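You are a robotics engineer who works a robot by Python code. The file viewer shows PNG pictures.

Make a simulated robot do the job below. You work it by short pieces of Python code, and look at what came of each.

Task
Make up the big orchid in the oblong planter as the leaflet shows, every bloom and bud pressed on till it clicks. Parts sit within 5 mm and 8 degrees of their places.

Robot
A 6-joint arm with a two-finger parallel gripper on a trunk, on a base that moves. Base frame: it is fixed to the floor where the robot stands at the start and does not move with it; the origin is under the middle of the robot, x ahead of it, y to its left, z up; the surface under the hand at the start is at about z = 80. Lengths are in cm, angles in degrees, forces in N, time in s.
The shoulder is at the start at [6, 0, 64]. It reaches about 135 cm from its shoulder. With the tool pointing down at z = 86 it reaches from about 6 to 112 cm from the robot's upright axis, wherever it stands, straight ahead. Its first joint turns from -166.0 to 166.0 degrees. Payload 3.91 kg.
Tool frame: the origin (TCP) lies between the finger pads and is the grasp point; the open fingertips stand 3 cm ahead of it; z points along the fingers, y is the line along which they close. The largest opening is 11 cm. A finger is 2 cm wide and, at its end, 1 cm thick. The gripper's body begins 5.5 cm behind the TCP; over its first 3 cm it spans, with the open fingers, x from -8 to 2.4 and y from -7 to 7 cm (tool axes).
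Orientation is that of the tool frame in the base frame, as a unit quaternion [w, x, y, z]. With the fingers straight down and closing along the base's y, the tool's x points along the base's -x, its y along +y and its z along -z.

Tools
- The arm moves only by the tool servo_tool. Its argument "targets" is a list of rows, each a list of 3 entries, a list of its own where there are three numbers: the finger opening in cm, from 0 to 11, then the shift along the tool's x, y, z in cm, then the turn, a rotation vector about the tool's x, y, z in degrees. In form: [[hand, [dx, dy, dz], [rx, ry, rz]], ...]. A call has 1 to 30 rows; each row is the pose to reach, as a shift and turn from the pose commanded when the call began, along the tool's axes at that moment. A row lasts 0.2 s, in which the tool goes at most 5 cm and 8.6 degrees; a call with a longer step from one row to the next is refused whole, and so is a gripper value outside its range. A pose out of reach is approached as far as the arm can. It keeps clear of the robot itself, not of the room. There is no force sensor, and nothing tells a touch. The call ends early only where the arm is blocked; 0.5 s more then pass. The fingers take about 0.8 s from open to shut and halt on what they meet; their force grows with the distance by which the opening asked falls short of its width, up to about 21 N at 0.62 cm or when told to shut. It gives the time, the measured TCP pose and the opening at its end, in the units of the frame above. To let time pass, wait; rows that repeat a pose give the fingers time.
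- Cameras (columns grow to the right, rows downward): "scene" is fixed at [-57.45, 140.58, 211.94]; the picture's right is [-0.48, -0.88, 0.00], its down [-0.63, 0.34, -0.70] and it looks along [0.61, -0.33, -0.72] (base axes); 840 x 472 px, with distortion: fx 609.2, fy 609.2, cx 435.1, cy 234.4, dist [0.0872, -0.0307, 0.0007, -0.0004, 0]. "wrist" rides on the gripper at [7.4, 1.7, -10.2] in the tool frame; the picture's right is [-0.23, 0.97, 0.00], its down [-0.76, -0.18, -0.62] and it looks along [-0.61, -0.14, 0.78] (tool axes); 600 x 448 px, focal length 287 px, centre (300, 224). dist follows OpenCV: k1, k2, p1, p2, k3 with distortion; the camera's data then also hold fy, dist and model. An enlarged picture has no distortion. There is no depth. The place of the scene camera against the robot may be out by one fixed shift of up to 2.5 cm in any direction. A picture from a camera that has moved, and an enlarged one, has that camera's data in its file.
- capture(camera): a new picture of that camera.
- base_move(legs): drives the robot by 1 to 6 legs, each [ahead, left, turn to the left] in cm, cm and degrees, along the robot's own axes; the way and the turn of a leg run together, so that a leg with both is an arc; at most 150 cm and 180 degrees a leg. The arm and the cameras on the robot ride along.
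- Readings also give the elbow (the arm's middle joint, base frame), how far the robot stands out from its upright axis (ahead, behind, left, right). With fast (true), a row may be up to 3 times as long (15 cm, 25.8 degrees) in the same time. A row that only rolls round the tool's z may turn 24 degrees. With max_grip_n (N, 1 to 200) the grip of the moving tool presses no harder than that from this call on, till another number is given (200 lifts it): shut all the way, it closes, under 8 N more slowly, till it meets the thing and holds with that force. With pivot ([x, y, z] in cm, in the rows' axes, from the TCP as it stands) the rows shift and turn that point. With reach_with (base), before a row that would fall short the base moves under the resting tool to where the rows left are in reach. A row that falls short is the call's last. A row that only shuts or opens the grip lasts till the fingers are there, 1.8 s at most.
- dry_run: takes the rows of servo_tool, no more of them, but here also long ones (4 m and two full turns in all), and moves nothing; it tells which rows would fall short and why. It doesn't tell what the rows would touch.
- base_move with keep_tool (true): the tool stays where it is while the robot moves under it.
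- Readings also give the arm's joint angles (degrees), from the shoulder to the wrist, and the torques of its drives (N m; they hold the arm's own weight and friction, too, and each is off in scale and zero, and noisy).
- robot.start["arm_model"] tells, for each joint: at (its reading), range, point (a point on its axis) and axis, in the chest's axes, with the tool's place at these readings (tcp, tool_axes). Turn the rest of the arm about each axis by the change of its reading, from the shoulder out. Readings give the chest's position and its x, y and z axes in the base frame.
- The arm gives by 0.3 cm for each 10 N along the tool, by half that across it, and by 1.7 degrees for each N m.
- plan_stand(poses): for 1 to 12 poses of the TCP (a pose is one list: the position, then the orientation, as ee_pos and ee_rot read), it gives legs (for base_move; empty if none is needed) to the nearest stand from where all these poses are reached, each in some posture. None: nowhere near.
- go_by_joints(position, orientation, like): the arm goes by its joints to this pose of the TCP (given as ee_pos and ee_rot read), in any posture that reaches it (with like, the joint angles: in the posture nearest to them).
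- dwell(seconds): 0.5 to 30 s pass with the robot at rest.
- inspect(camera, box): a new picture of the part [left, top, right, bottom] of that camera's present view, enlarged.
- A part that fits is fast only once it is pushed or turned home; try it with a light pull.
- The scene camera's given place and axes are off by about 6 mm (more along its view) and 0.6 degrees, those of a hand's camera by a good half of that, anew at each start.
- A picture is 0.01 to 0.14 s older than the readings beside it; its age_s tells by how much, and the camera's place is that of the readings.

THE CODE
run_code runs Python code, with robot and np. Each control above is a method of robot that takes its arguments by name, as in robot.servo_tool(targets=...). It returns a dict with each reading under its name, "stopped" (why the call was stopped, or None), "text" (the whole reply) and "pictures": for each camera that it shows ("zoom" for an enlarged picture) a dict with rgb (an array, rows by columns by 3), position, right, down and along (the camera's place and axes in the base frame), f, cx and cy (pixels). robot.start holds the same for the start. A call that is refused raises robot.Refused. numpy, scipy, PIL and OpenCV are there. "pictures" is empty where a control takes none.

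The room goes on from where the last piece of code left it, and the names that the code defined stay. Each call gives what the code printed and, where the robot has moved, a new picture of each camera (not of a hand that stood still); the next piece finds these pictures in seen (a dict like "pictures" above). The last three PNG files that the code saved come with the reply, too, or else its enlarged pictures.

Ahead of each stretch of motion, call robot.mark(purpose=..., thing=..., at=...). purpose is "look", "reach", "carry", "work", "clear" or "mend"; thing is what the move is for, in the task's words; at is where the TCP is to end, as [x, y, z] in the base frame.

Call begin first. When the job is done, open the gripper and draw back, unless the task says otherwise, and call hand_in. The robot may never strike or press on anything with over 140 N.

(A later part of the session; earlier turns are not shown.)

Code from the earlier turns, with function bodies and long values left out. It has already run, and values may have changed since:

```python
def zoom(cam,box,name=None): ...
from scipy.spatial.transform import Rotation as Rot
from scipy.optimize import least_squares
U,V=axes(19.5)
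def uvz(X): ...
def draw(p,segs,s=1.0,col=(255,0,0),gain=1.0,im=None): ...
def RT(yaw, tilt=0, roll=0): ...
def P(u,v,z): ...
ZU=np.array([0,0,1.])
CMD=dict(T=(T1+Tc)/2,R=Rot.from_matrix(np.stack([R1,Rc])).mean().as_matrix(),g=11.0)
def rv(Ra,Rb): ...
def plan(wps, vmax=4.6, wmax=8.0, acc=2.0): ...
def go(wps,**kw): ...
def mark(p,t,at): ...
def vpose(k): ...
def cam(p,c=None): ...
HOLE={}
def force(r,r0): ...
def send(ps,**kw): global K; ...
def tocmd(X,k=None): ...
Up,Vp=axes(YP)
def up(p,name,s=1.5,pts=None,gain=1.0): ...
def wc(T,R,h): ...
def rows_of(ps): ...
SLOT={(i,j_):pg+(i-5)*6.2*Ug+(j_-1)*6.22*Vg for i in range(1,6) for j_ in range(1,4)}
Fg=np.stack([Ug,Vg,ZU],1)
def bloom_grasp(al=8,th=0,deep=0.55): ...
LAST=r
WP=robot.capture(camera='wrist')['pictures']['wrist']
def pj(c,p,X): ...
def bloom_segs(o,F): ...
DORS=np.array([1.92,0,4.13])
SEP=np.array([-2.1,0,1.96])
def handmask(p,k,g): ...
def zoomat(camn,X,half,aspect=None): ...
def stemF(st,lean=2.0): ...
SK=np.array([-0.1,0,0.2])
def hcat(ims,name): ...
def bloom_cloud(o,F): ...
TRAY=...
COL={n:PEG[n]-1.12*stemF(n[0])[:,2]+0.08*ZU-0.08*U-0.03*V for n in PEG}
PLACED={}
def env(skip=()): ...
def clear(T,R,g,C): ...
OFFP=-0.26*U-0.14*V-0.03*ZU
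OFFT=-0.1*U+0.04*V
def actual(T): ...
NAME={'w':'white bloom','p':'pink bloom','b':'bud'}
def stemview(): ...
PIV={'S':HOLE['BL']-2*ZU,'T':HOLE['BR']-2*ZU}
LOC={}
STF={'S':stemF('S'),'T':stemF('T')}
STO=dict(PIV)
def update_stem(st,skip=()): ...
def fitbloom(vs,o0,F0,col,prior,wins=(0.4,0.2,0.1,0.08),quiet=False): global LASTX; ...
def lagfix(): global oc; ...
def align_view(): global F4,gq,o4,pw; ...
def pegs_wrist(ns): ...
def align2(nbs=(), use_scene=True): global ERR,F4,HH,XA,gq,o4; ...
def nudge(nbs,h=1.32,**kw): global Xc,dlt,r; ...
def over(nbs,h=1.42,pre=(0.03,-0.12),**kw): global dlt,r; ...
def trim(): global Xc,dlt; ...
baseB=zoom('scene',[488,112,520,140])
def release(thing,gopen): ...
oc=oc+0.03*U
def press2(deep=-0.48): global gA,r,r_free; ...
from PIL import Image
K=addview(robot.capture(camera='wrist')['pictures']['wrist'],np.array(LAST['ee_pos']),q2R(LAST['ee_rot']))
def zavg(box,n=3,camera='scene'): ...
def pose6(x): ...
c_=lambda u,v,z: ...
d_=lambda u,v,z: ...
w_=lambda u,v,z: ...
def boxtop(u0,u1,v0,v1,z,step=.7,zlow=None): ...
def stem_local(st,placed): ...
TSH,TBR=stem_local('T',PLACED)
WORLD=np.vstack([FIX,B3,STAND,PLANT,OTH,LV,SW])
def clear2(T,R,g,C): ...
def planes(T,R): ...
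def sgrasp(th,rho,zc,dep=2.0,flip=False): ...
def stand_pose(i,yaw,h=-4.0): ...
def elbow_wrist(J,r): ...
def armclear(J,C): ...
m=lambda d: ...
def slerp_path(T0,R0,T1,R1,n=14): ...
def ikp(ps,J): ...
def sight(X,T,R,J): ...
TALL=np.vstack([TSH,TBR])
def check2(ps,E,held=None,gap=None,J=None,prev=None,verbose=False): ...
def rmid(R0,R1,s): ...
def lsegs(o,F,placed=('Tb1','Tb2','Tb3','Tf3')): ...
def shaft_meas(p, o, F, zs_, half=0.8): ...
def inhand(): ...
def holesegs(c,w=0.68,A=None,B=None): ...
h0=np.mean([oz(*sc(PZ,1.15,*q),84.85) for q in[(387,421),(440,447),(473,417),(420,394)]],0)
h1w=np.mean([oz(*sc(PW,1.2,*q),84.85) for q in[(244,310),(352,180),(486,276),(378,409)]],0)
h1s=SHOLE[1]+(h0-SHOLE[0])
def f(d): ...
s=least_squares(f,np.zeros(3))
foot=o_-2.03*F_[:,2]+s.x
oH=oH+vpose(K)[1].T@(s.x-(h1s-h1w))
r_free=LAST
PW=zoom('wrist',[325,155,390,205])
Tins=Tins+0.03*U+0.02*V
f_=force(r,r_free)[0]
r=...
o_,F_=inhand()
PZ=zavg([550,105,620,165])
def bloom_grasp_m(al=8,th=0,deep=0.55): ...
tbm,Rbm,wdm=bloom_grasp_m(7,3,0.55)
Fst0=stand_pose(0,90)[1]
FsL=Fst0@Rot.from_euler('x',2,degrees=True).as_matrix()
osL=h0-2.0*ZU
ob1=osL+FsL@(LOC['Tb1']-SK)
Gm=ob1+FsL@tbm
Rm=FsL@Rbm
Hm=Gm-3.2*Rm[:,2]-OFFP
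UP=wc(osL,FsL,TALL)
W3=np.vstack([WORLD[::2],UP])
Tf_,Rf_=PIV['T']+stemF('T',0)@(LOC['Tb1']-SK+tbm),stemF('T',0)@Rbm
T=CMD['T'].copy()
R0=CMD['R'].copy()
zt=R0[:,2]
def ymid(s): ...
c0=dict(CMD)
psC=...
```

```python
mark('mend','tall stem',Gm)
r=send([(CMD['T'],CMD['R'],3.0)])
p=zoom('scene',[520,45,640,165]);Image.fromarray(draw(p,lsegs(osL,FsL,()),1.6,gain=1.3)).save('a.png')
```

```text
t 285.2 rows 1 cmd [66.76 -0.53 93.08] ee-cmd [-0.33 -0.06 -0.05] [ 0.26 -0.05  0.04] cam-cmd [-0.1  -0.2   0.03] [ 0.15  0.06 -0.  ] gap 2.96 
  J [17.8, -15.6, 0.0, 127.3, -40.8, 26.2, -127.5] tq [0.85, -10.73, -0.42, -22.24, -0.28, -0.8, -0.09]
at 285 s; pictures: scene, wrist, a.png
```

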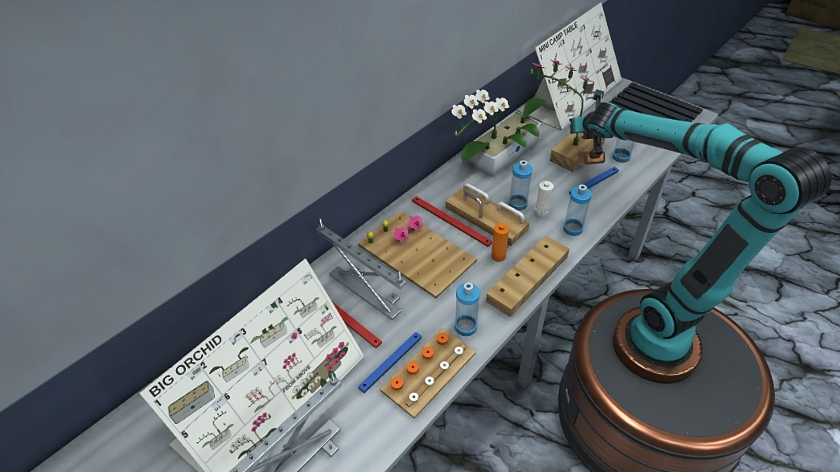

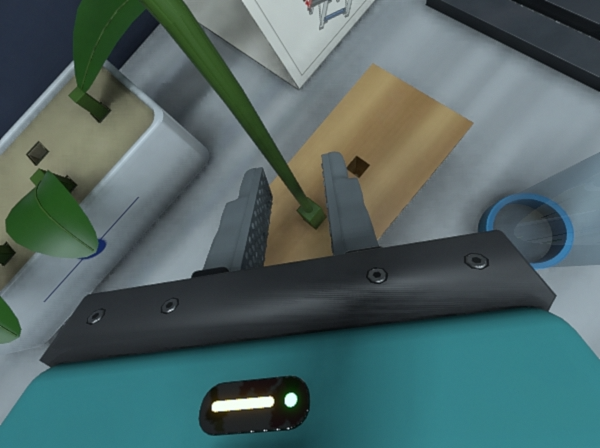

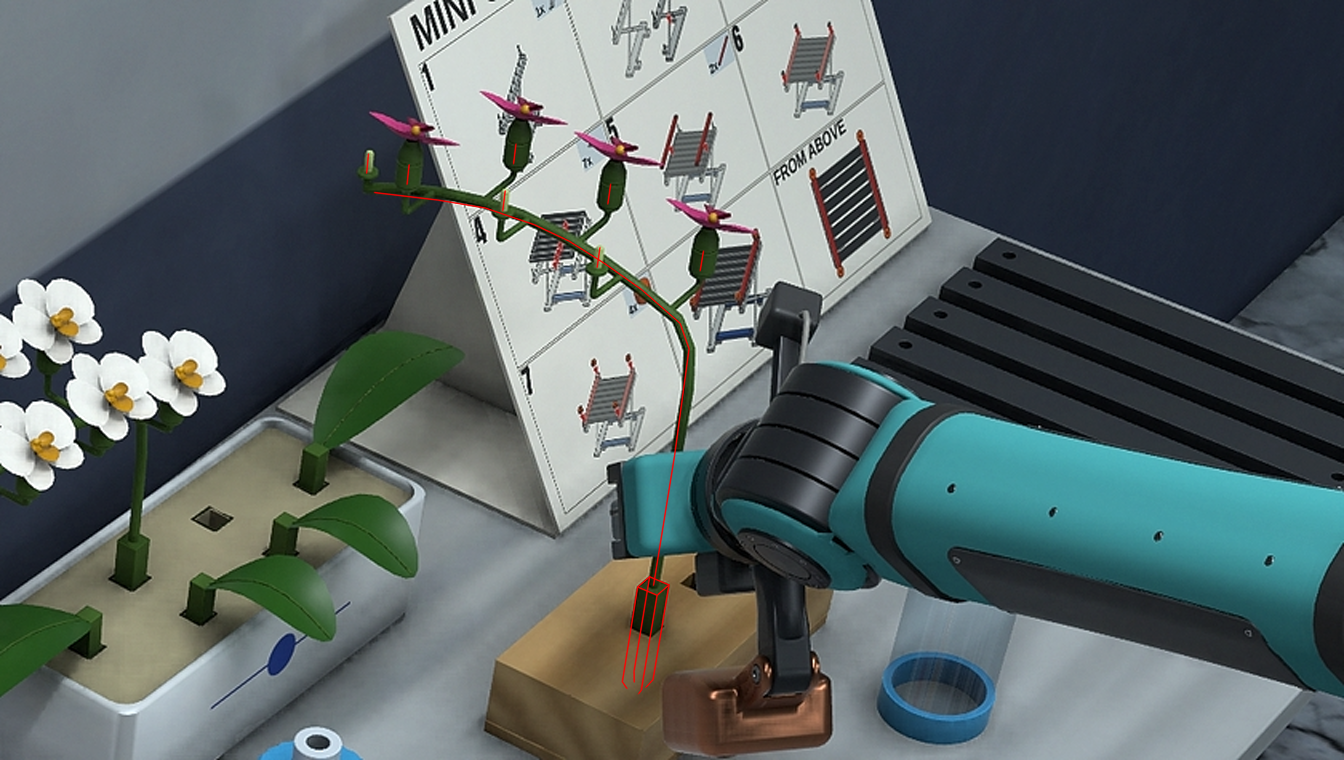

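```python
psC=plan([dict(T=T-5.5*zt,v=2.5,b=2),dict(T=P(59.5,4.5,106.5),R=ymid(.25),g=4,b=4),dict(T=P(62.5,0.5,114),R=ymid(.7),g=5.4,b=3),dict(T=Hm+2.2*ZU,R=Rm,b=1.2),dict(T=Hm,v=1.6)],wmax=8.0)
t=robot.dry_run(targets=rows_of(psC))['text'];assert 'every row' in t,t
r=send(psC)
p=zoomat('wrist',ob1+3*ZU,3.8);o1,F1=fitbloom([(p,handmask(p,K,r['finger_gap']),1e-3)],ob1,FsL,'p',[.4,.4,.1,1.5,1.5,2])
hcat([draw(p,bloom_segs(o1,F1),1.2,gain=1.3),draw(WP,lsegs(osL,FsL,()),1.2,gain=1.3)],'a.png')
```

```text
t 290.3 rows 23 cmd [ 70.09  -4.49 111.63] ee-cmd [-0.33 -0.06 -0.16] [-0.03 -0.16 -0.02] cam-cmd [-0.22  0.04 -0.12] [-0.19 -0.18  0.07] gap 5.36 
  J [28.3, 2.2, 0.0, 83.2, 6.9, 96.7, -28.3] tq [-0.51, -29.99, -0.82, -21.05, 0.14, -0.35, -0.06]
bloom fit d [-0.05  0.02 -0.1 ] rot [-0.4  0.2 -0.1] shift [] n [90] med 0.25
at 290 s; pictures: scene, wrist, a.png
```

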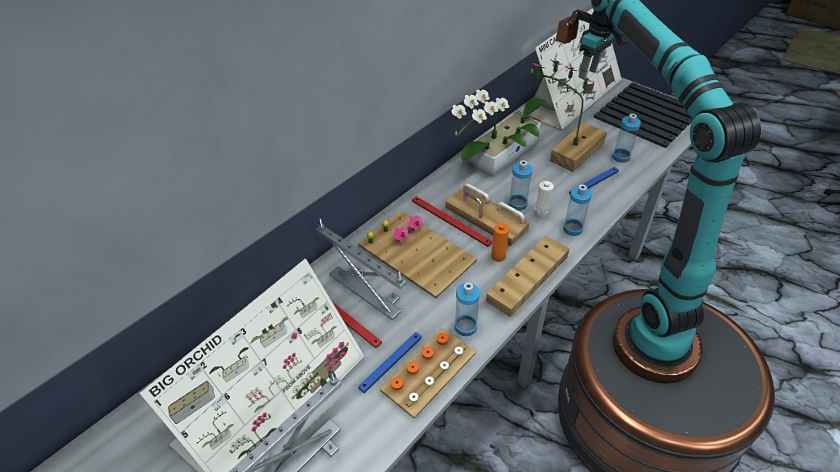

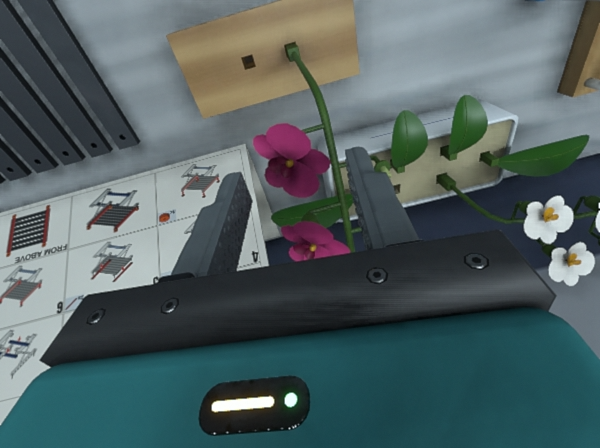

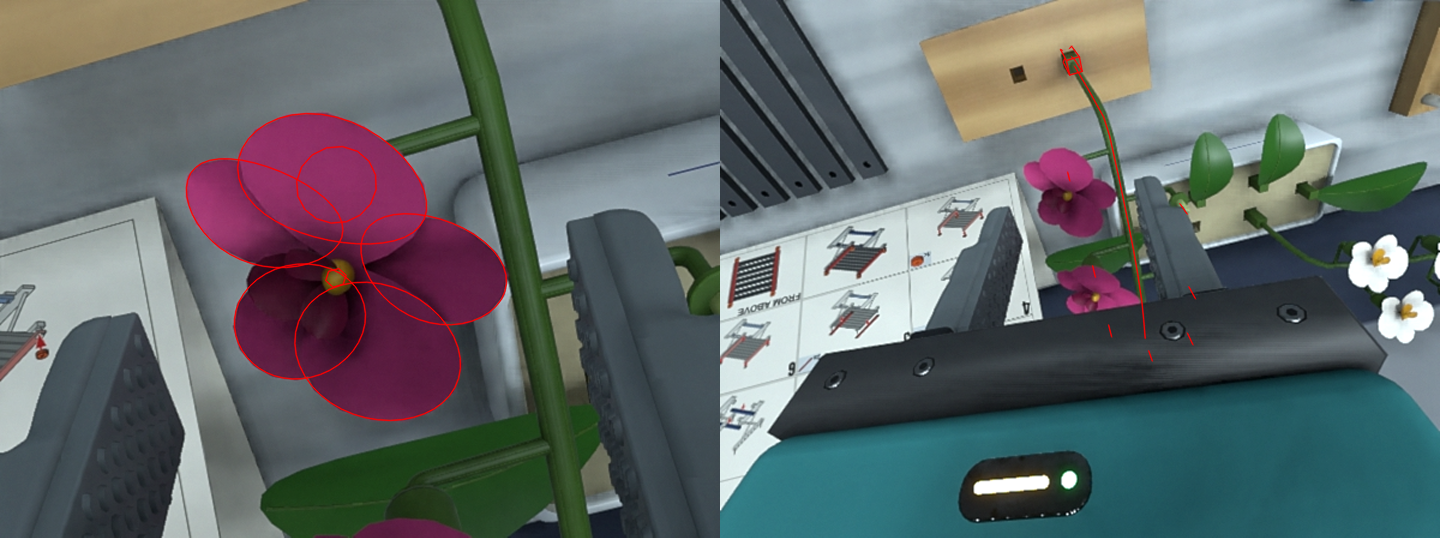

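```python
Gm=tocmd(o1)+FsL@tbm;r0=LAST;mark('mend','tall stem',Gm)
r=send(plan([dict(T=Gm,v=1.3)])+[(Gm,Rm,0)]);print('force',force(r,r0)[0],'expected gap',round(wdm-.13,2))
p=zoomat('wrist',ob1+3*ZU,3.6);o2,F2=fitbloom([(p,handmask(p,K,r['finger_gap']),1e-3)],ob1,FsL,'p',[.4,.4,.2,2,2,2])
pb=zoomat('wrist',osL+3.5*ZU,3.0);ps_=zoom('scene',[520,45,640,165])
hcat([draw(p,bloom_segs(o2,F2),1.0,gain=1.3),draw(pb,lsegs(osL,FsL,()),1.0,gain=1.5),draw(ps_,lsegs(osL,FsL,()),0.9,gain=1.3)],'a.png')
```

```text
t 292.1 rows 4 cmd [ 70.16  -4.29 108.47] ee-cmd [-0.2  -0.18 -0.1 ] [-0.03 -0.16 -0.02] cam-cmd [-0.26 -0.29 -0.06] [-0.18 -0.25  0.11] gap 4.13 
  J [28.2, 1.8, 0.0, 86.9, 6.8, 93.5, -28.6] tq [0.82, -28.47, -0.76, -21.49, 0.26, -0.3, -0.19]
force [-1.2  3.   0.2] expected gap 4.12
bloom fit d [-0.31 -0.11 -0.11] rot [-0.6 -0.2 -0. ] shift [] n [67] med 0.3
at 292 s; pictures: scene, wrist, a.png
```

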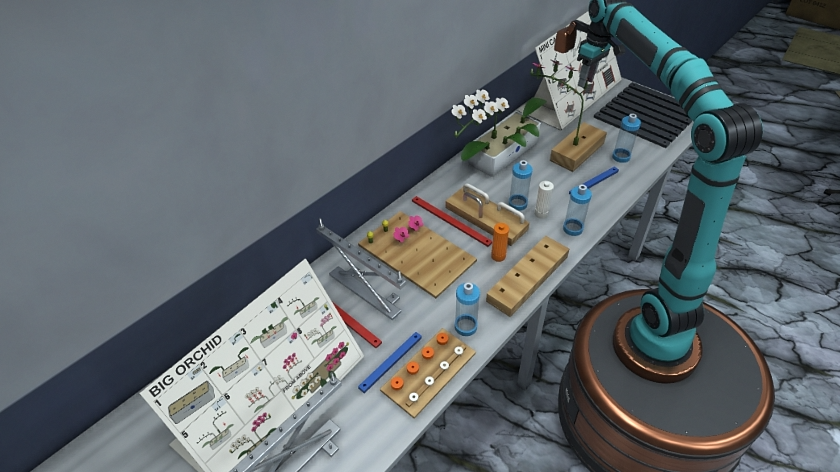

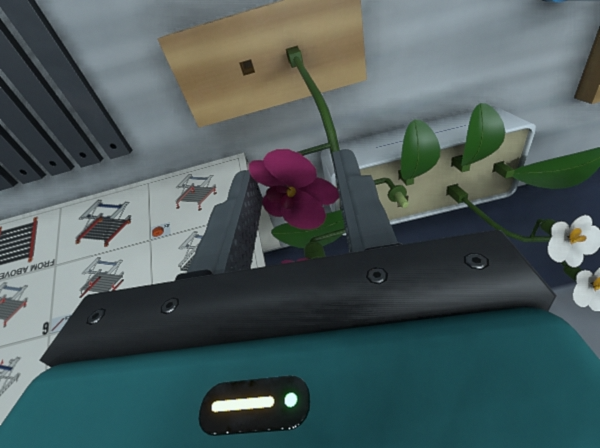

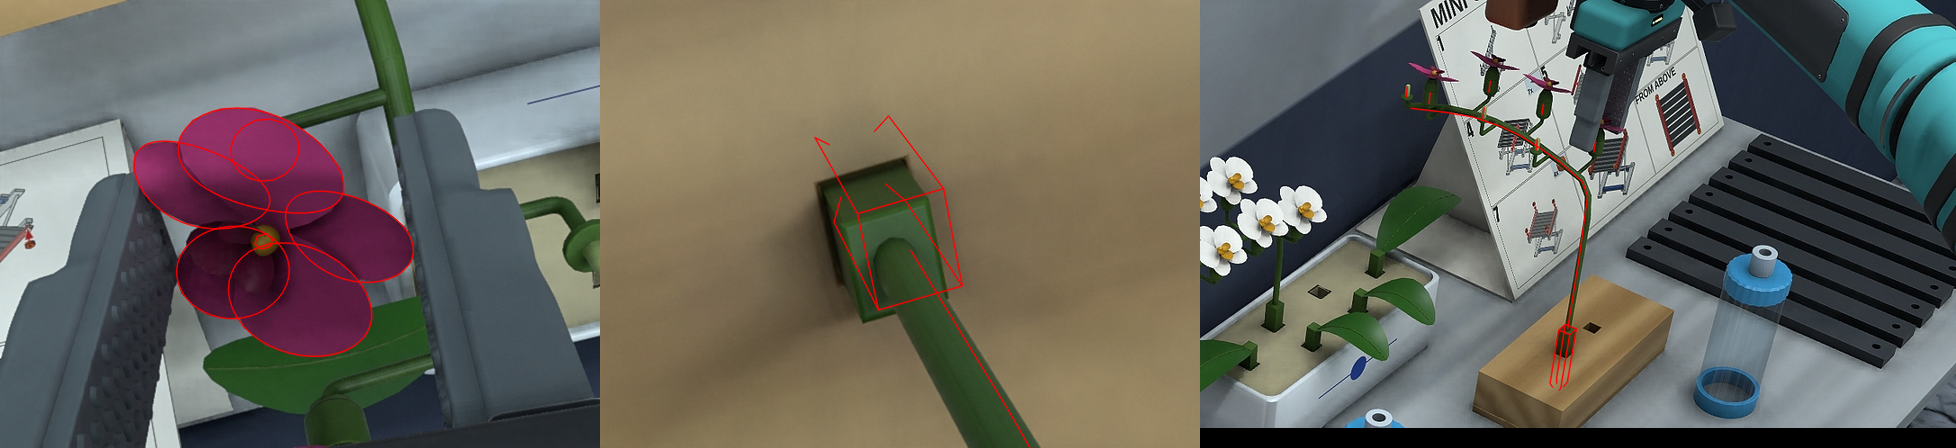

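```python
def fit_inhand(o0,F0,ob_,pb,corners,ps=None):
    cs=[np.array([a*.58,b*.58,4.55]) for a,b in[(1,1),(1,-1),(-1,-1),(-1,1)]]
    uv=np.array(corners,float);q0=np.array([pj(cam(pb),pb,o0+F0@c)[0] for c in cs]);q0+=uv.mean(0)-q0.mean(0)
    idx=[int(np.argmin(np.linalg.norm(q0-u,axis=1))) for u in uv]
    def pose(x): return o0+x[:3],F0@Rot.from_rotvec(np.radians(x[3:])).as_matrix()
    def f(x):
        o,F=pose(x);r=list((o+F@(LOC['Tb1']-SK+[0,0,3])-(ob_[0]+3*ob_[1][:,2]))/.05)+list(rv(F,ob_[1])/1.0)
        for i,u in zip(idx,uv):
            q,d=pj(cam(pb),pb,o+F@cs[i]);r+=list((q-u)*d/pb['f']/.04)
        return np.array(r)
    s=least_squares(f,np.zeros(6));print('fit',s.x.round(2),'res',np.abs(s.fun).max().round(1));return pose(s.x)
oI,FI=fit_inhand(osL,FsL,(o2,F2),pb,[(239,226),(327,203),(350,297),(264,322)])
Tk,Rk=vpose(K);oH,FH=Rk.T@(oI-Tk),Rk.T@FI
heldS=np.c_[oH+TALL[:,:3]@FH.T,TALL[:,3]][::2]
FP=stemF('T',0.7);RHP=FP@FH.T
def plug_at(h): return HOLE['BR']+h*FP[:,2]+2.03*FP[:,2]-RHP@oH-OFFP
HP_=plug_at(1.4);G0=CMD['T'].copy();R0=CMD['R'].copy()
psD=plan([dict(T=G0+4.6*FI[:,2],v=1.3,b=.6),dict(T=G0+11*ZU+1.5*U+1*V,R=rmid(R0,RHP,.1),b=3),dict(T=P(76.5,2.5,121.3),R=rmid(R0,RHP,.6),b=3),dict(T=HP_+4.3*ZU,R=RHP,b=1.5),dict(T=HP_,v=1.5)],wmax=7.0)
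check2(psD,np.vstack([WORLD[::2]]),heldS,4.13,verbose=True);print(robot.dry_run(targets=rows_of(psD))['text'])
```

```text
fit [ 0.18 -0.14 -0.1  -0.1  -0.29  0.35] res 1.0
0 [ 70.19  -4.3  109.51] [ 85.   7.  95. -28.] {'held': -0.63, 'htable': 2.0} [67.48 -1.47 84.52]
1 [ 70.23  -4.31 110.8 ] [ 84.   7.  96. -28.] {'held': -0.73} [67.48 -1.48 84.82]
2 [ 70.28  -4.31 112.09] [ 82.   7.  97. -28.] {'held': -0.63} [67.49 -1.48 85.12]
3 [ 70.39  -4.25 113.43] [ 80.   7.  99. -27.] {'held': 0.16} [67.64 -1.4  86.47]
4 [ 70.95  -3.83 116.13] [ 76.   7. 101. -22.] {'held': 2.17} [68.42 -0.84 89.16]
5 [ 71.79  -3.04 118.64] [ 73.   7. 103. -14.] {} 
6 [ 72.57  -2.18 119.6 ] [ 71.   7. 103.  -6.] {} 
7 [ 73.31  -1.31 120.09] [ 71.   7. 103.   2.] {} 
8 [ 74.05  -0.43 120.37] [ 70.   6. 102.  10.] {} 
9 [ 74.78   0.44 120.65] [ 70.   6. 101.  18.] {} 
10 [ 75.6    1.33 120.89] [ 69.   5. 101.  26.] {} 
11 [ 76.58   2.23 121.08] [ 68.   5. 100.  34.] {'held': 2.48} [77.23  5.49 94.07]
12 [ 77.77   3.15 121.19] [ 67.   4. 100.  42.] {'held': 1.93} [78.86  6.23 94.17]
13 [ 79.29   4.11 121.18] [ 66.   3. 100.  50.] {'held': 1.85} [80.79  6.95 94.16]
14 [ 80.98   5.08 121.1 ] [64.  2. 99. 58.] {'held': 2.22} [82.86  7.64 94.08]
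15 [ 82.66   6.05 121.03] [63.  1. 99. 67.] {} 
16 [ 84.22   6.94 120.96] [ 61.  -0. 100.  74.] {} 
17 [ 85.11   7.46 120.53] [61. -1. 99. 78.] {} 
18 [ 85.42   7.63 119.23] [62. -1. 98. 80.] {} 
19 [ 85.42   7.63 117.74] [65. -1. 96. 80.] {'held': 1.97} [88.11  9.26 90.71]
20 [ 85.42   7.63 116.61] [66. -1. 95. 80.] {'held': 0.87} [88.11  9.26 89.58]
clear {'finger': (12.78, 20), 'body': (19.42, 20), 'gopro': (13.0, 0), 'cam': (20.79, 20), 'back': (17.75, 0), 'wall': (8.1, 18), 'table': (32.7, 0), 'held': (-0.73, 1), 'hwall': (5.7, 16), 'htable': (2.0, 0), 'arm': (27.8, 0)} rows 21 max joint step [1. 1. 0. 4. 1. 2. 8.]
every row is in reach
at 292 s; pictures: scene, wrist
```

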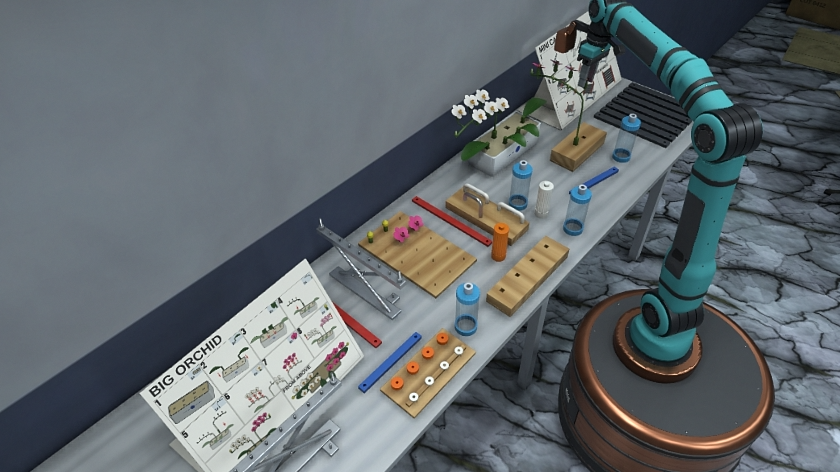

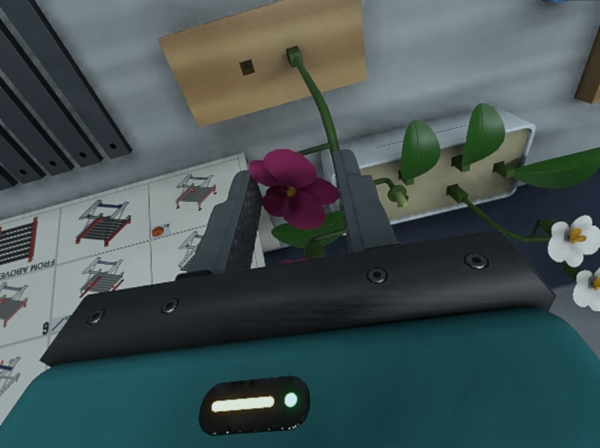

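```python
r0=LAST;mark('mend','tall stem',HP_)
r=go([dict(T=G0+4.4*(FI[:,2]+ZU)/2,v=1.2,b=.4),dict(T=G0+6.5*ZU+0.1*U,v=1.6)],acc=1.5);print(force(r,r0)[0])
o_,F_=inhand()
pb=zoomat('wrist',o_+2.0*ZU,3.0);ps_=zoom('scene',[520,25,660,165])
hcat([draw(pb,lsegs(o_,F_,()),1.0,gain=1.5),draw(ps_,lsegs(o_,F_,()),1.5,gain=1.3)],'a.png')
```

```text
t 293.8 rows 6 cmd [ 70.26  -4.29 114.97] ee-cmd [-0.15 -0.24 -0.08] [-0.05 -0.05 -0.01] cam-cmd [-0.11 -0.28 -0.09] [-0.08 -0.1   0.03] gap 4.13 
  J [28.2, 3.1, 0.0, 78.6, 6.9, 100.5, -27.7] tq [0.82, -30.28, -0.68, -21.04, 0.34, -0.2, -0.03]
[ 1.2 -0.6 -0.2]
at 294 s; pictures: scene, wrist, a.png
```

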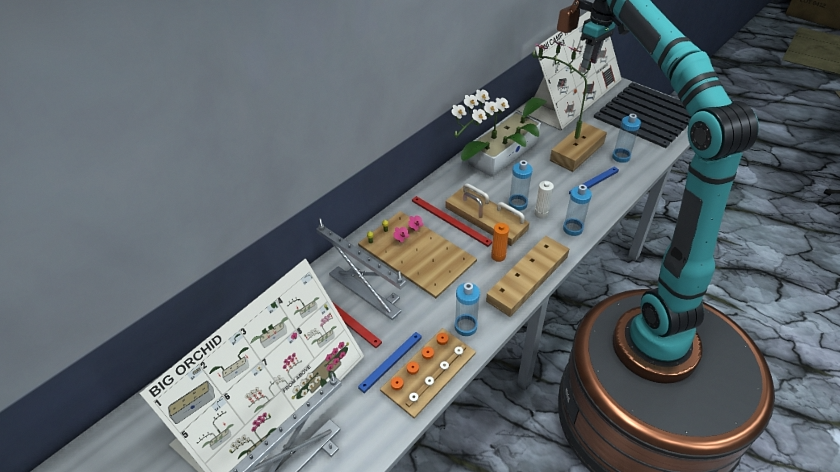

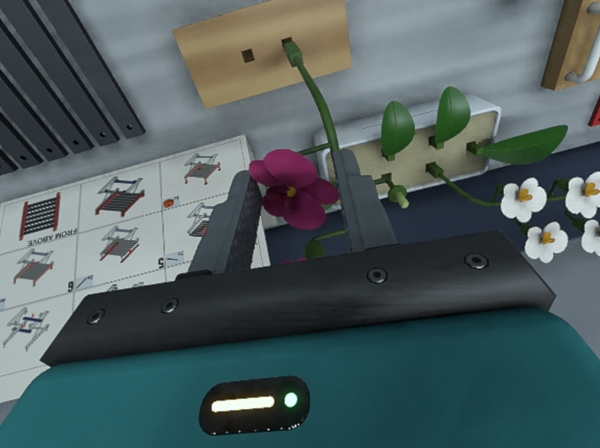

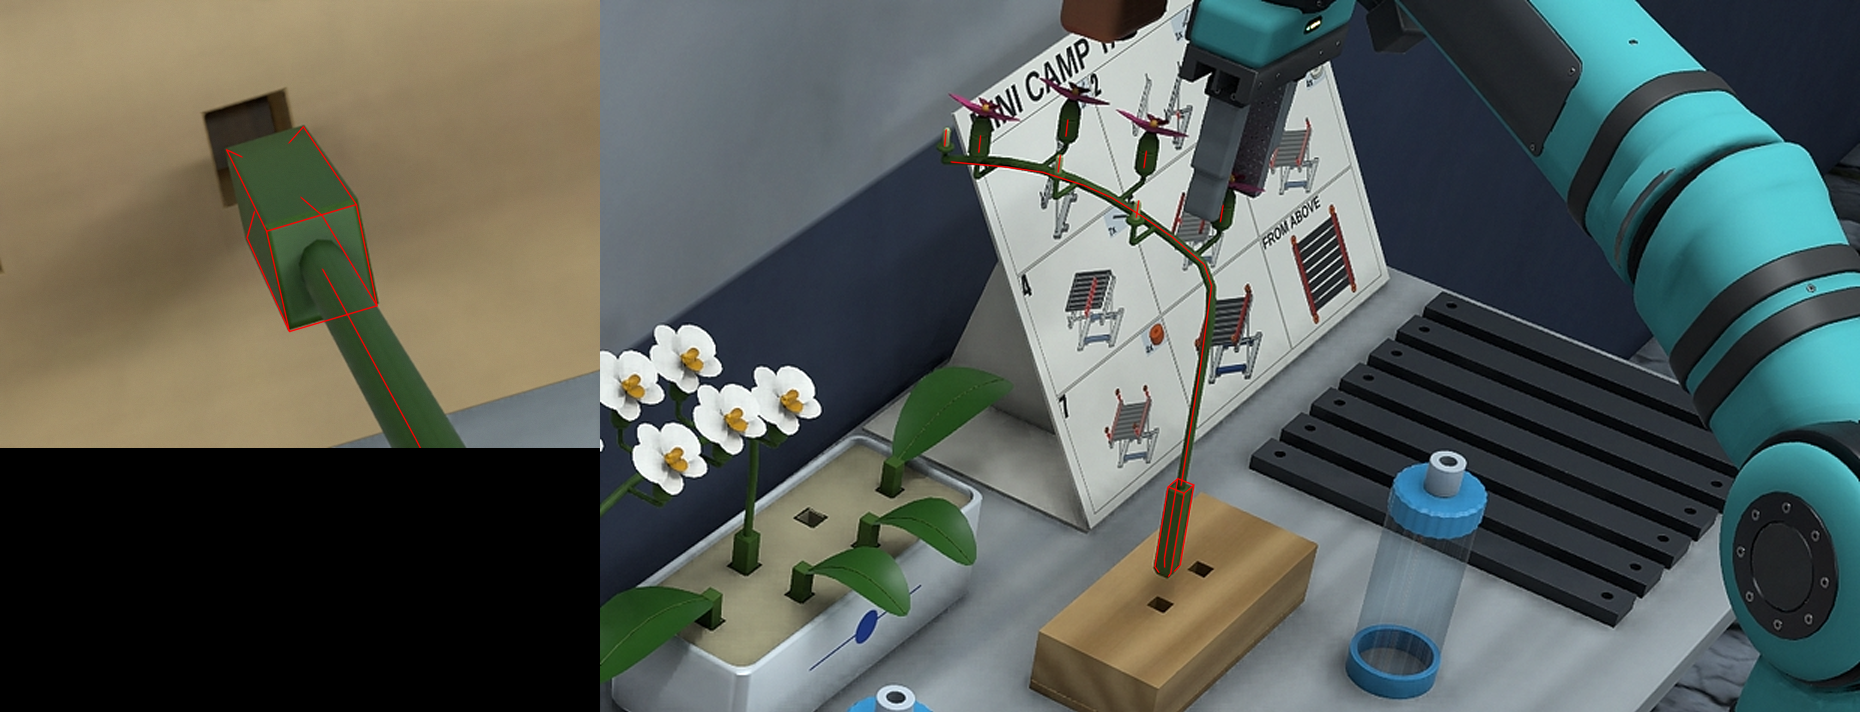

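```python
psD=plan([dict(T=G0+11.5*ZU+1.5*U+1*V,R=rmid(R0,RHP,.12),b=3),dict(T=P(76.5,2.5,121.6),R=rmid(R0,RHP,.6),b=3),dict(T=HP_+4.6*ZU,R=RHP,b=1.5),dict(T=HP_,v=1.5)],wmax=7.0)
mm,_=check2(psD,WORLD[::2],heldS,4.13);assert mm>0.7
r=send(psD);r_free=LAST
o_,F_=inhand();hs_=holesegs(HOLE['BR'],.68,Up,Vp)
pb=zoomat('wrist',o_+0.5*ZU,2.6);PZ=zavg([490,104,522,136])
hcat([up(pb,None,1.3,gain=1.7),draw(pb,lsegs(o_,F_,())+hs_,1.3,gain=1.7)],'a.png');hcat([up(PZ,None,1.1,gain=1.5),draw(PZ,lsegs(o_,F_,())+hs_,1.1,gain=1.5)],'b.png')
print(uvz(o_-2.03*F_[:,2]-HOLE['BR']),rv(stemF('T',0),F_).round(2))
```

```text
clear {'finger': (12.78, 17), 'body': (19.42, 17), 'gopro': (17.15, 0), 'cam': (20.79, 17), 'back': (22.47, 0), 'wall': (8.1, 15), 'table': (39.2, 0), 'held': (0.87, 17), 'hwall': (5.7, 13), 'htable': (8.4, 0), 'arm': (28.5, 17)} rows 18 max joint step [1. 1. 0. 3. 1. 2. 8.]
t 297.8 rows 18 cmd [ 85.42   7.63 116.61] ee-cmd [-0.35 -0.16 -0.25] [-0.05  0.12 -0.02] cam-cmd [-0.33 -0.22 -0.24] [-0.18  0.24 -0.06] gap 4.13 
  J [11.5, 10.8, 0.0, 67.4, -0.9, 94.4, 79.3] tq [0.76, -38.83, -1.1, -20.71, -0.19, -0.55, -0.11]
[-0.02  0.02  1.2 ] [ 0.87 -0.12  0.07]
at 298 s; pictures: scene, wrist, a.png, b.png
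```

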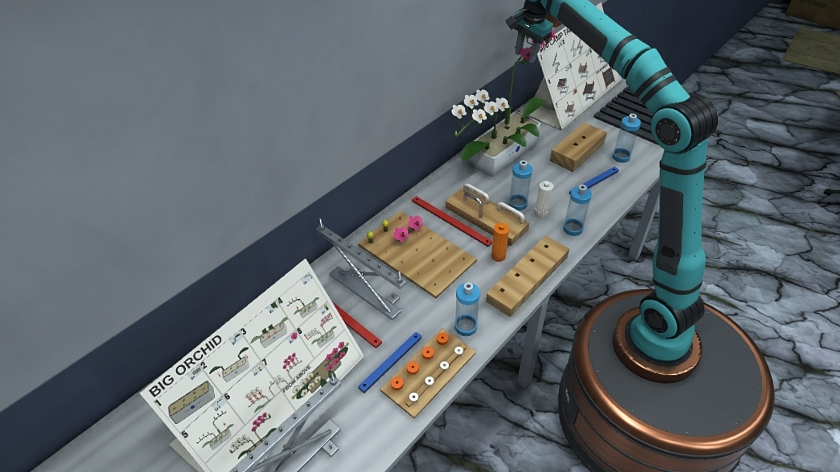

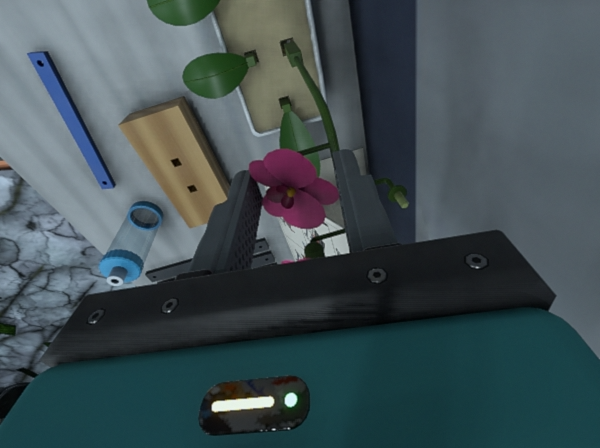

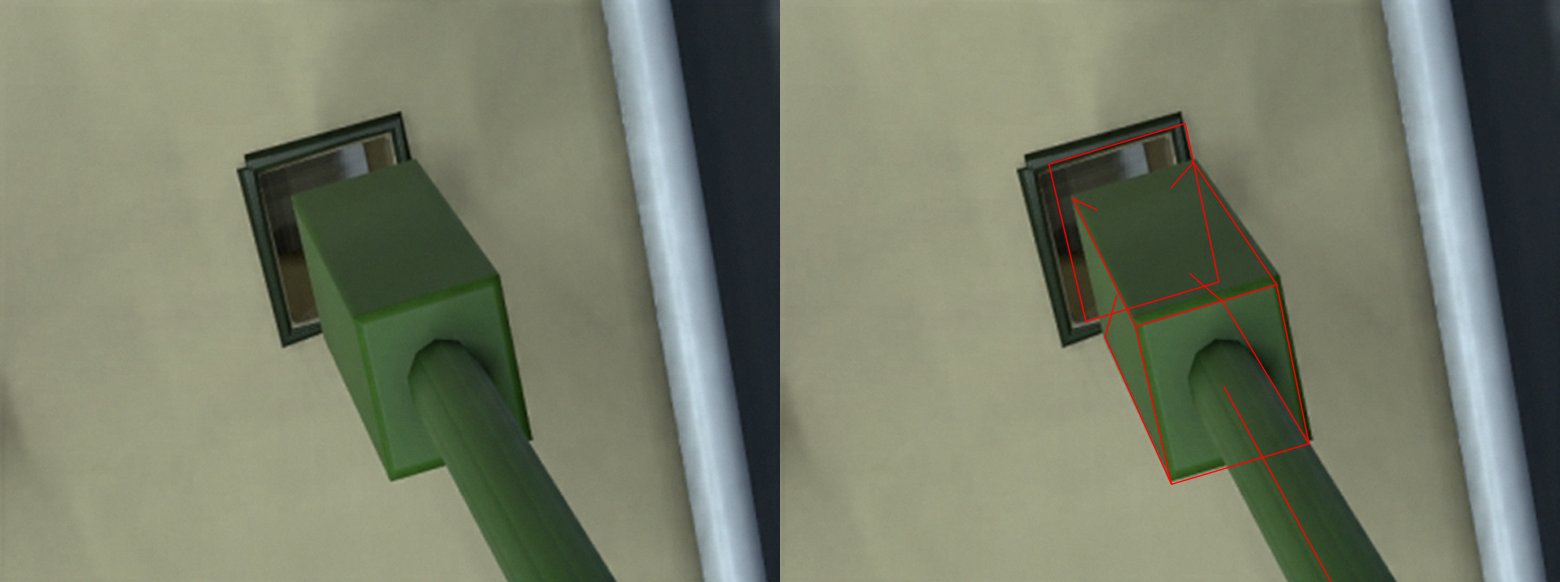

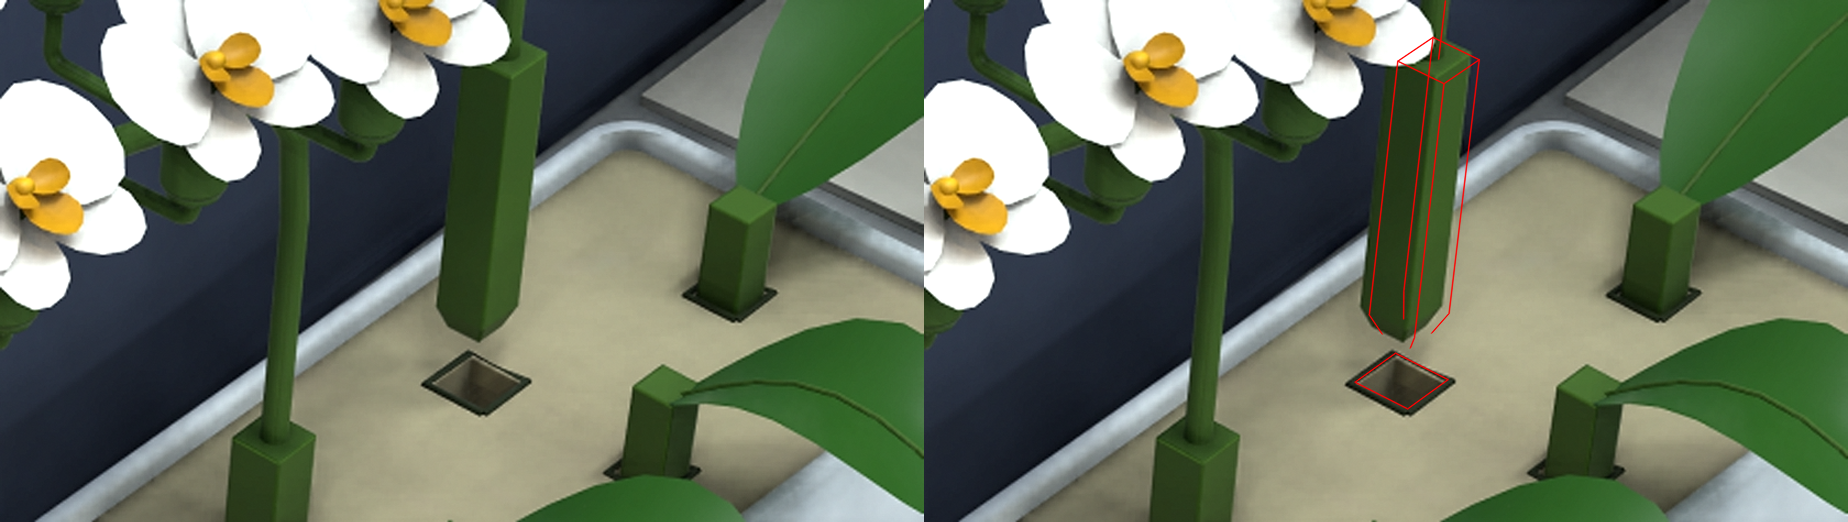

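```python
Tins=CMD['T']-0.13*U-0.05*V-1.3*F_[:,2];zi=F_[:,2]
mark('mend','tall stem',Tins-4*zi)
r=go([dict(T=Tins+0.6*zi,v=0.6,b=.1),dict(T=Tins-1.0*zi,v=0.5)],acc=1.2,quiet=True);f_=force(r,r_free)[0];print(f_,uvz(vpose(K)[0]-CMD['T']))
if f_[2]<4:
    r=go([dict(T=Tins-3.4*zi,v=1.0),dict(T=Tins-4.25*zi,v=0.4)],acc=1.2);print(force(r,r_free)[0])
baseE=zoom('scene',[488,112,520,140]);hcat([up(baseB,None,1.0,gain=1.3),up(baseE,None,1.0,gain=1.3)],'a.png')
```

```text
[-2.7  1.  -1.5] [-0.1  -0.17 -0.1 ]
t 300.7 rows 5 cmd [ 85.3    7.67 111.06] ee-cmd [-0.3  -0.02 -0.06] [-0.21  0.09 -0.02] cam-cmd [-0.21 -0.21  0.06] [-0.31  0.1  -0.09] gap 4.13 
  J [11.5, 9.4, 0.0, 75.0, -1.0, 88.2, 79.4] tq [0.04, -34.47, -0.64, -19.15, -0.03, -0.51, -0.05]
[-1.3 -0.8  3.9]
at 301 s; pictures: scene, wrist, a.png
```

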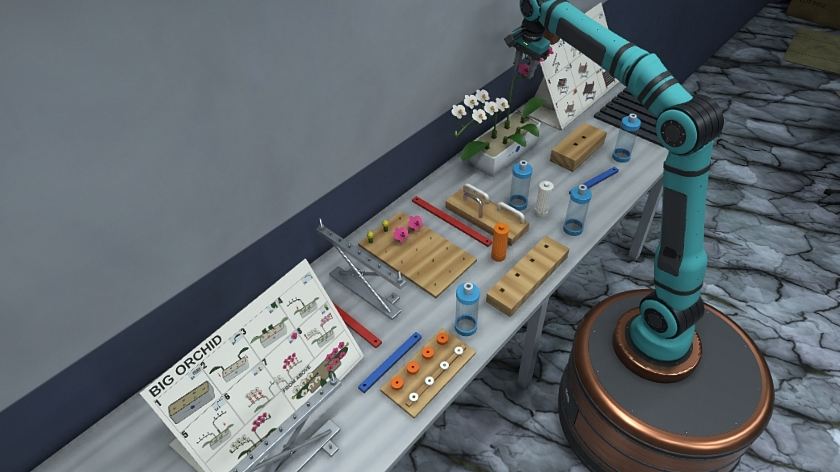

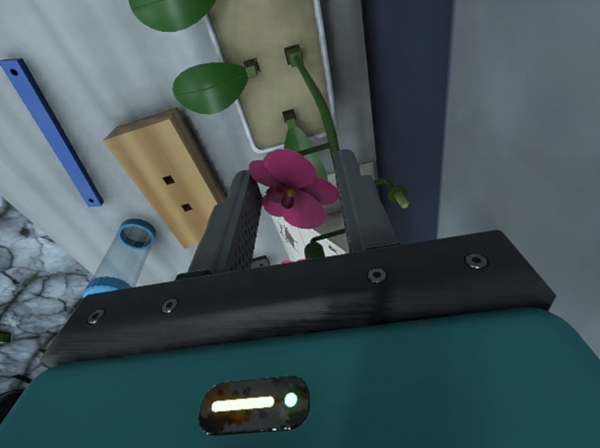

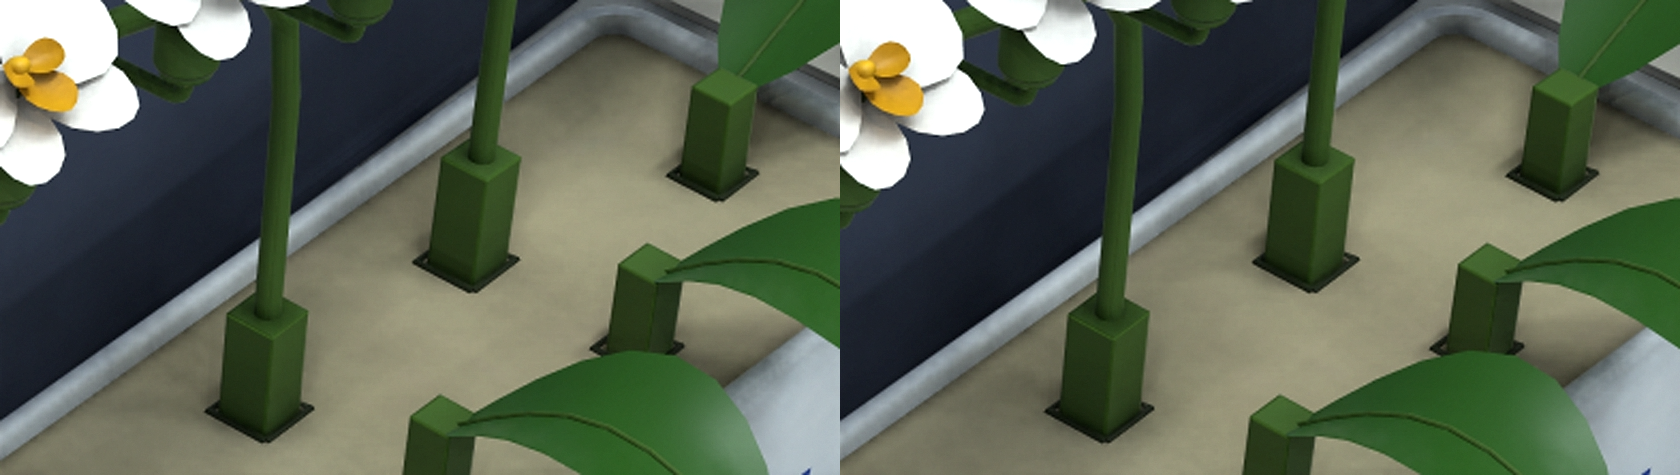

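```python
STO['T'],STF['T']=PIV['T'].copy(),stemF('T')
for n in COL:
    if n[0]=='T':
        COL[n]=STO['T']+STF['T']@LOC[n]
        if n in PLACED: PLACED[n]=(COL[n]-STF['T']@SK,STF['T'])
print(clear2(actual(CMD['T']),CMD['R'],6.4,env(['Tb1'])))
mark('clear','tall stem',CMD['T']+5*ZU)
r=send([(CMD['T']+0.12*ZU,CMD['R'],6.4)])
p=zoomat('wrist',PLACED['Tb1'][0]+3*ZU,4.6);o1,F1=fitbloom([(p,handmask(p,K,r['finger_gap']),1e-3)],*PLACED['Tb1'],'p',[.5,.5,.2,2,2,2])
print('pads',clear(*vpose(K),r['finger_gap'],bloom_cloud(o1,F1))['finger'])
hcat([draw(p,bloom_segs(o1,F1),1.2,gain=1.5)],'a.png')
```

```text
{'finger': 1.9, 'body': 4.93, 'gopro': 2.61, 'cam': 14.71, 'back': 9.53}
t 301.5 rows 1 cmd [ 85.3    7.67 111.18] ee-cmd [-0.2  -0.18 -0.16] [-0.05  0.12 -0.02] cam-cmd [-0.15 -0.14 -0.24] [-0.23  0.23 -0.08] gap 6.42 
  J [11.5, 9.4, 0.0, 74.9, -0.9, 88.2, 79.4] tq [-0.08, -36.94, -0.85, -21.19, -0.13, -0.43, -0.09]
bloom fit d [-0.09 -0.09 -0.12] rot [ 0.1  0.2 -0.4] shift [] n [90] med 0.27
pads 0.96
at 302 s; pictures: scene, wrist, a.png
```

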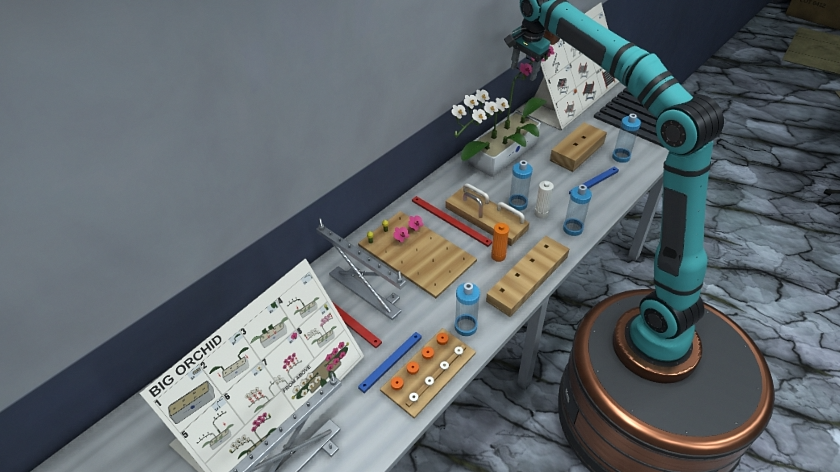

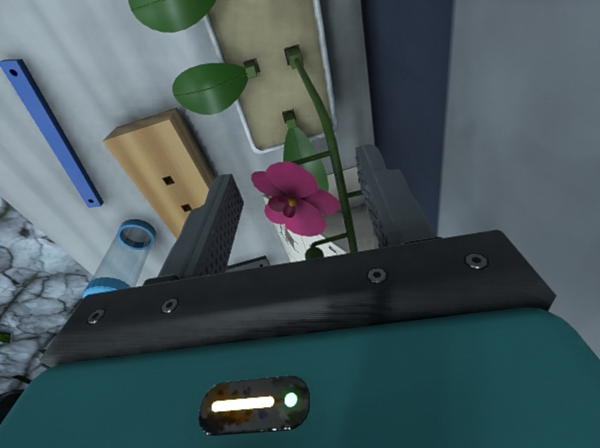

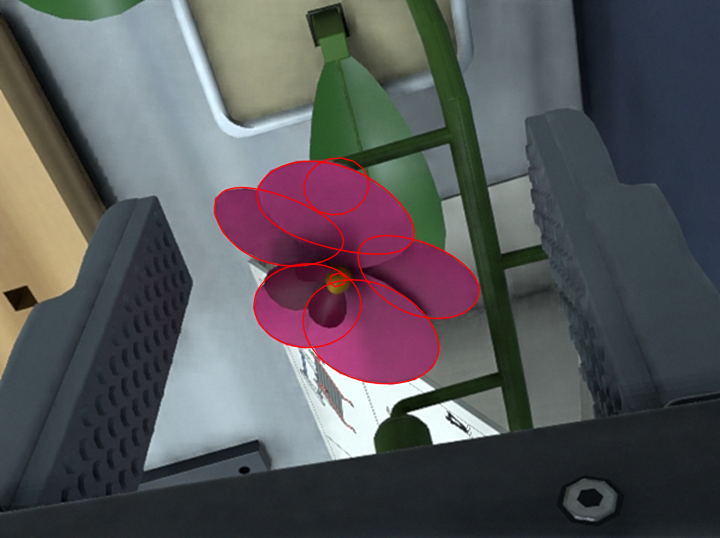

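```python
def arrive(k):
    global oc
    p=zoomat('wrist',SLOT[k]+3*ZU,3.8);o,F=fitbloom([(p,handmask(p,K,LAST['finger_gap']),1e-3)],SLOT[k],Fg,TRAY[k],[.3,.3,.08,.4,.4,1.5])
    oc=tocmd(o);print('bloom cmd frame - expected',uvz(oc-(SLOT[k]-OFFT)))
    return draw(p,bloom_segs(o,F),1.2,gain=1.3)
k=(4,1);tb,Rb,wd=bloom_grasp(4,5,0.5);G=SLOT[k]+Fg@tb-OFFT;Rg=Fg@Rb;CUR=k
T=CMD['T'].copy();R0=CMD['R'].copy();Hh=G-2.9*Rg[:,2]
Rq=RT(20,3)
ps=plan([dict(T=T-5.5*R0[:,2],v=2.2,b=1.2),dict(T=P(79,16,117.5),R=rmid(R0,Rq,.3),b=4),dict(T=P(77,36,113),R=Rq,g=5.5,b=6),dict(T=Hh-Rg[:,2]*11-1.5*V,R=Rg,g=wd+0.6,b=5),dict(T=Hh,v=3.5)],wmax=8.4)
mm,_=check2(ps,env());t=robot.dry_run(targets=rows_of(ps[:30]))['text'];print(t);assert mm>0.45 and 'every row' in t
mark('reach',NAME['p'],G);r=send(ps);assert not r['stopped']
im=arrive(k);im3=update_stem('T',skip=('Ttip',));hcat([im,im3],'a.png')
```

```text
clear {'finger': (0.56, 28), 'body': (5.66, 0), 'gopro': (3.34, 0), 'cam': (8.14, 28), 'back': (9.79, 28), 'wall': (8.2, 17), 'table': (12.9, 28), 'arm': (16.5, 0)} rows 29 max joint step [2. 2. 0. 3. 0. 3. 7.]
every row is in reach
t 308.6 rows 29 cmd [82.44 59.83 88.32] ee-cmd [-0.28  0.03 -0.1 ] [-0.15 -0.32 -0.01] cam-cmd [-0.16 -0.02 -0.09] [-0.19 -0.22  0.02] gap 4.77 
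  J [-28.7, 15.8, 0.0, 90.4, 3.0, 67.7, -63.6] tq [0.17, -43.58, -0.61, -21.56, 0.19, -0.48, -0.04]
bloom fit d [ 0.02  0.08 -0.01] rot [ 0.4  0.  -0. ] shift [] n [90] med 0.22
bloom cmd frame - expected [0.13 0.14 0.08]
Traceback (most recent call last):
  File "code96", line 16, in update_stem
    uv,c_=findpeg(p,STO[st]+STF[st]@LOC[n],STF[st],rng=.8);ob_.append((n,uv));pts+=list(c_[::2])
          ~~~~~~~^^^^^^^^^^^^^^^^^^^^^^^^^^^^^^^^^^^^^^^^^
  File "code88", line 18, in findpeg
    c=c or cam(p);Pc,Nc,ppc,na=peg_contour(p,c,X,F)
                               ~~~~~~~~~~~^^^^^^^^^
  File "code88", line 13, in peg_contour
    z=F[:,2];A,_=pj(c,p,np.vstack([ringp(X,F,RC),ringp(X-TCo*z,F,RC)]));B_,d=pj(c,p,np.vstack([ringp(X,F,RP),ringp(X+(HP-.17)*z,F,RP),ringp(X+HP*z,F,.15)]))
                                                                                                             ~~~~~^^^^^^^^^^^^^^^^^^^
  File "code88", line 5, in ringp
    def ringp(c,F,r,n=28): a=np.linspace(0,2*np.pi,n,endpoint=False);return c+r*(np.cos(a)[:,None]*F[:,0]+np.sin(a)[:,None]*F[:,1])
                                                                            ~^~~~~~~~~~~~~~~~~~~~~~~~~~~~~~~~~~~~~~~~~~~~~~~~~~~~~~
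ValueError: operands could not be broadcast together with shapes (24,3) (28,3)
at 309 s; pictures: scene, wrist, 837_zoom.png, 838_zoom.png
```

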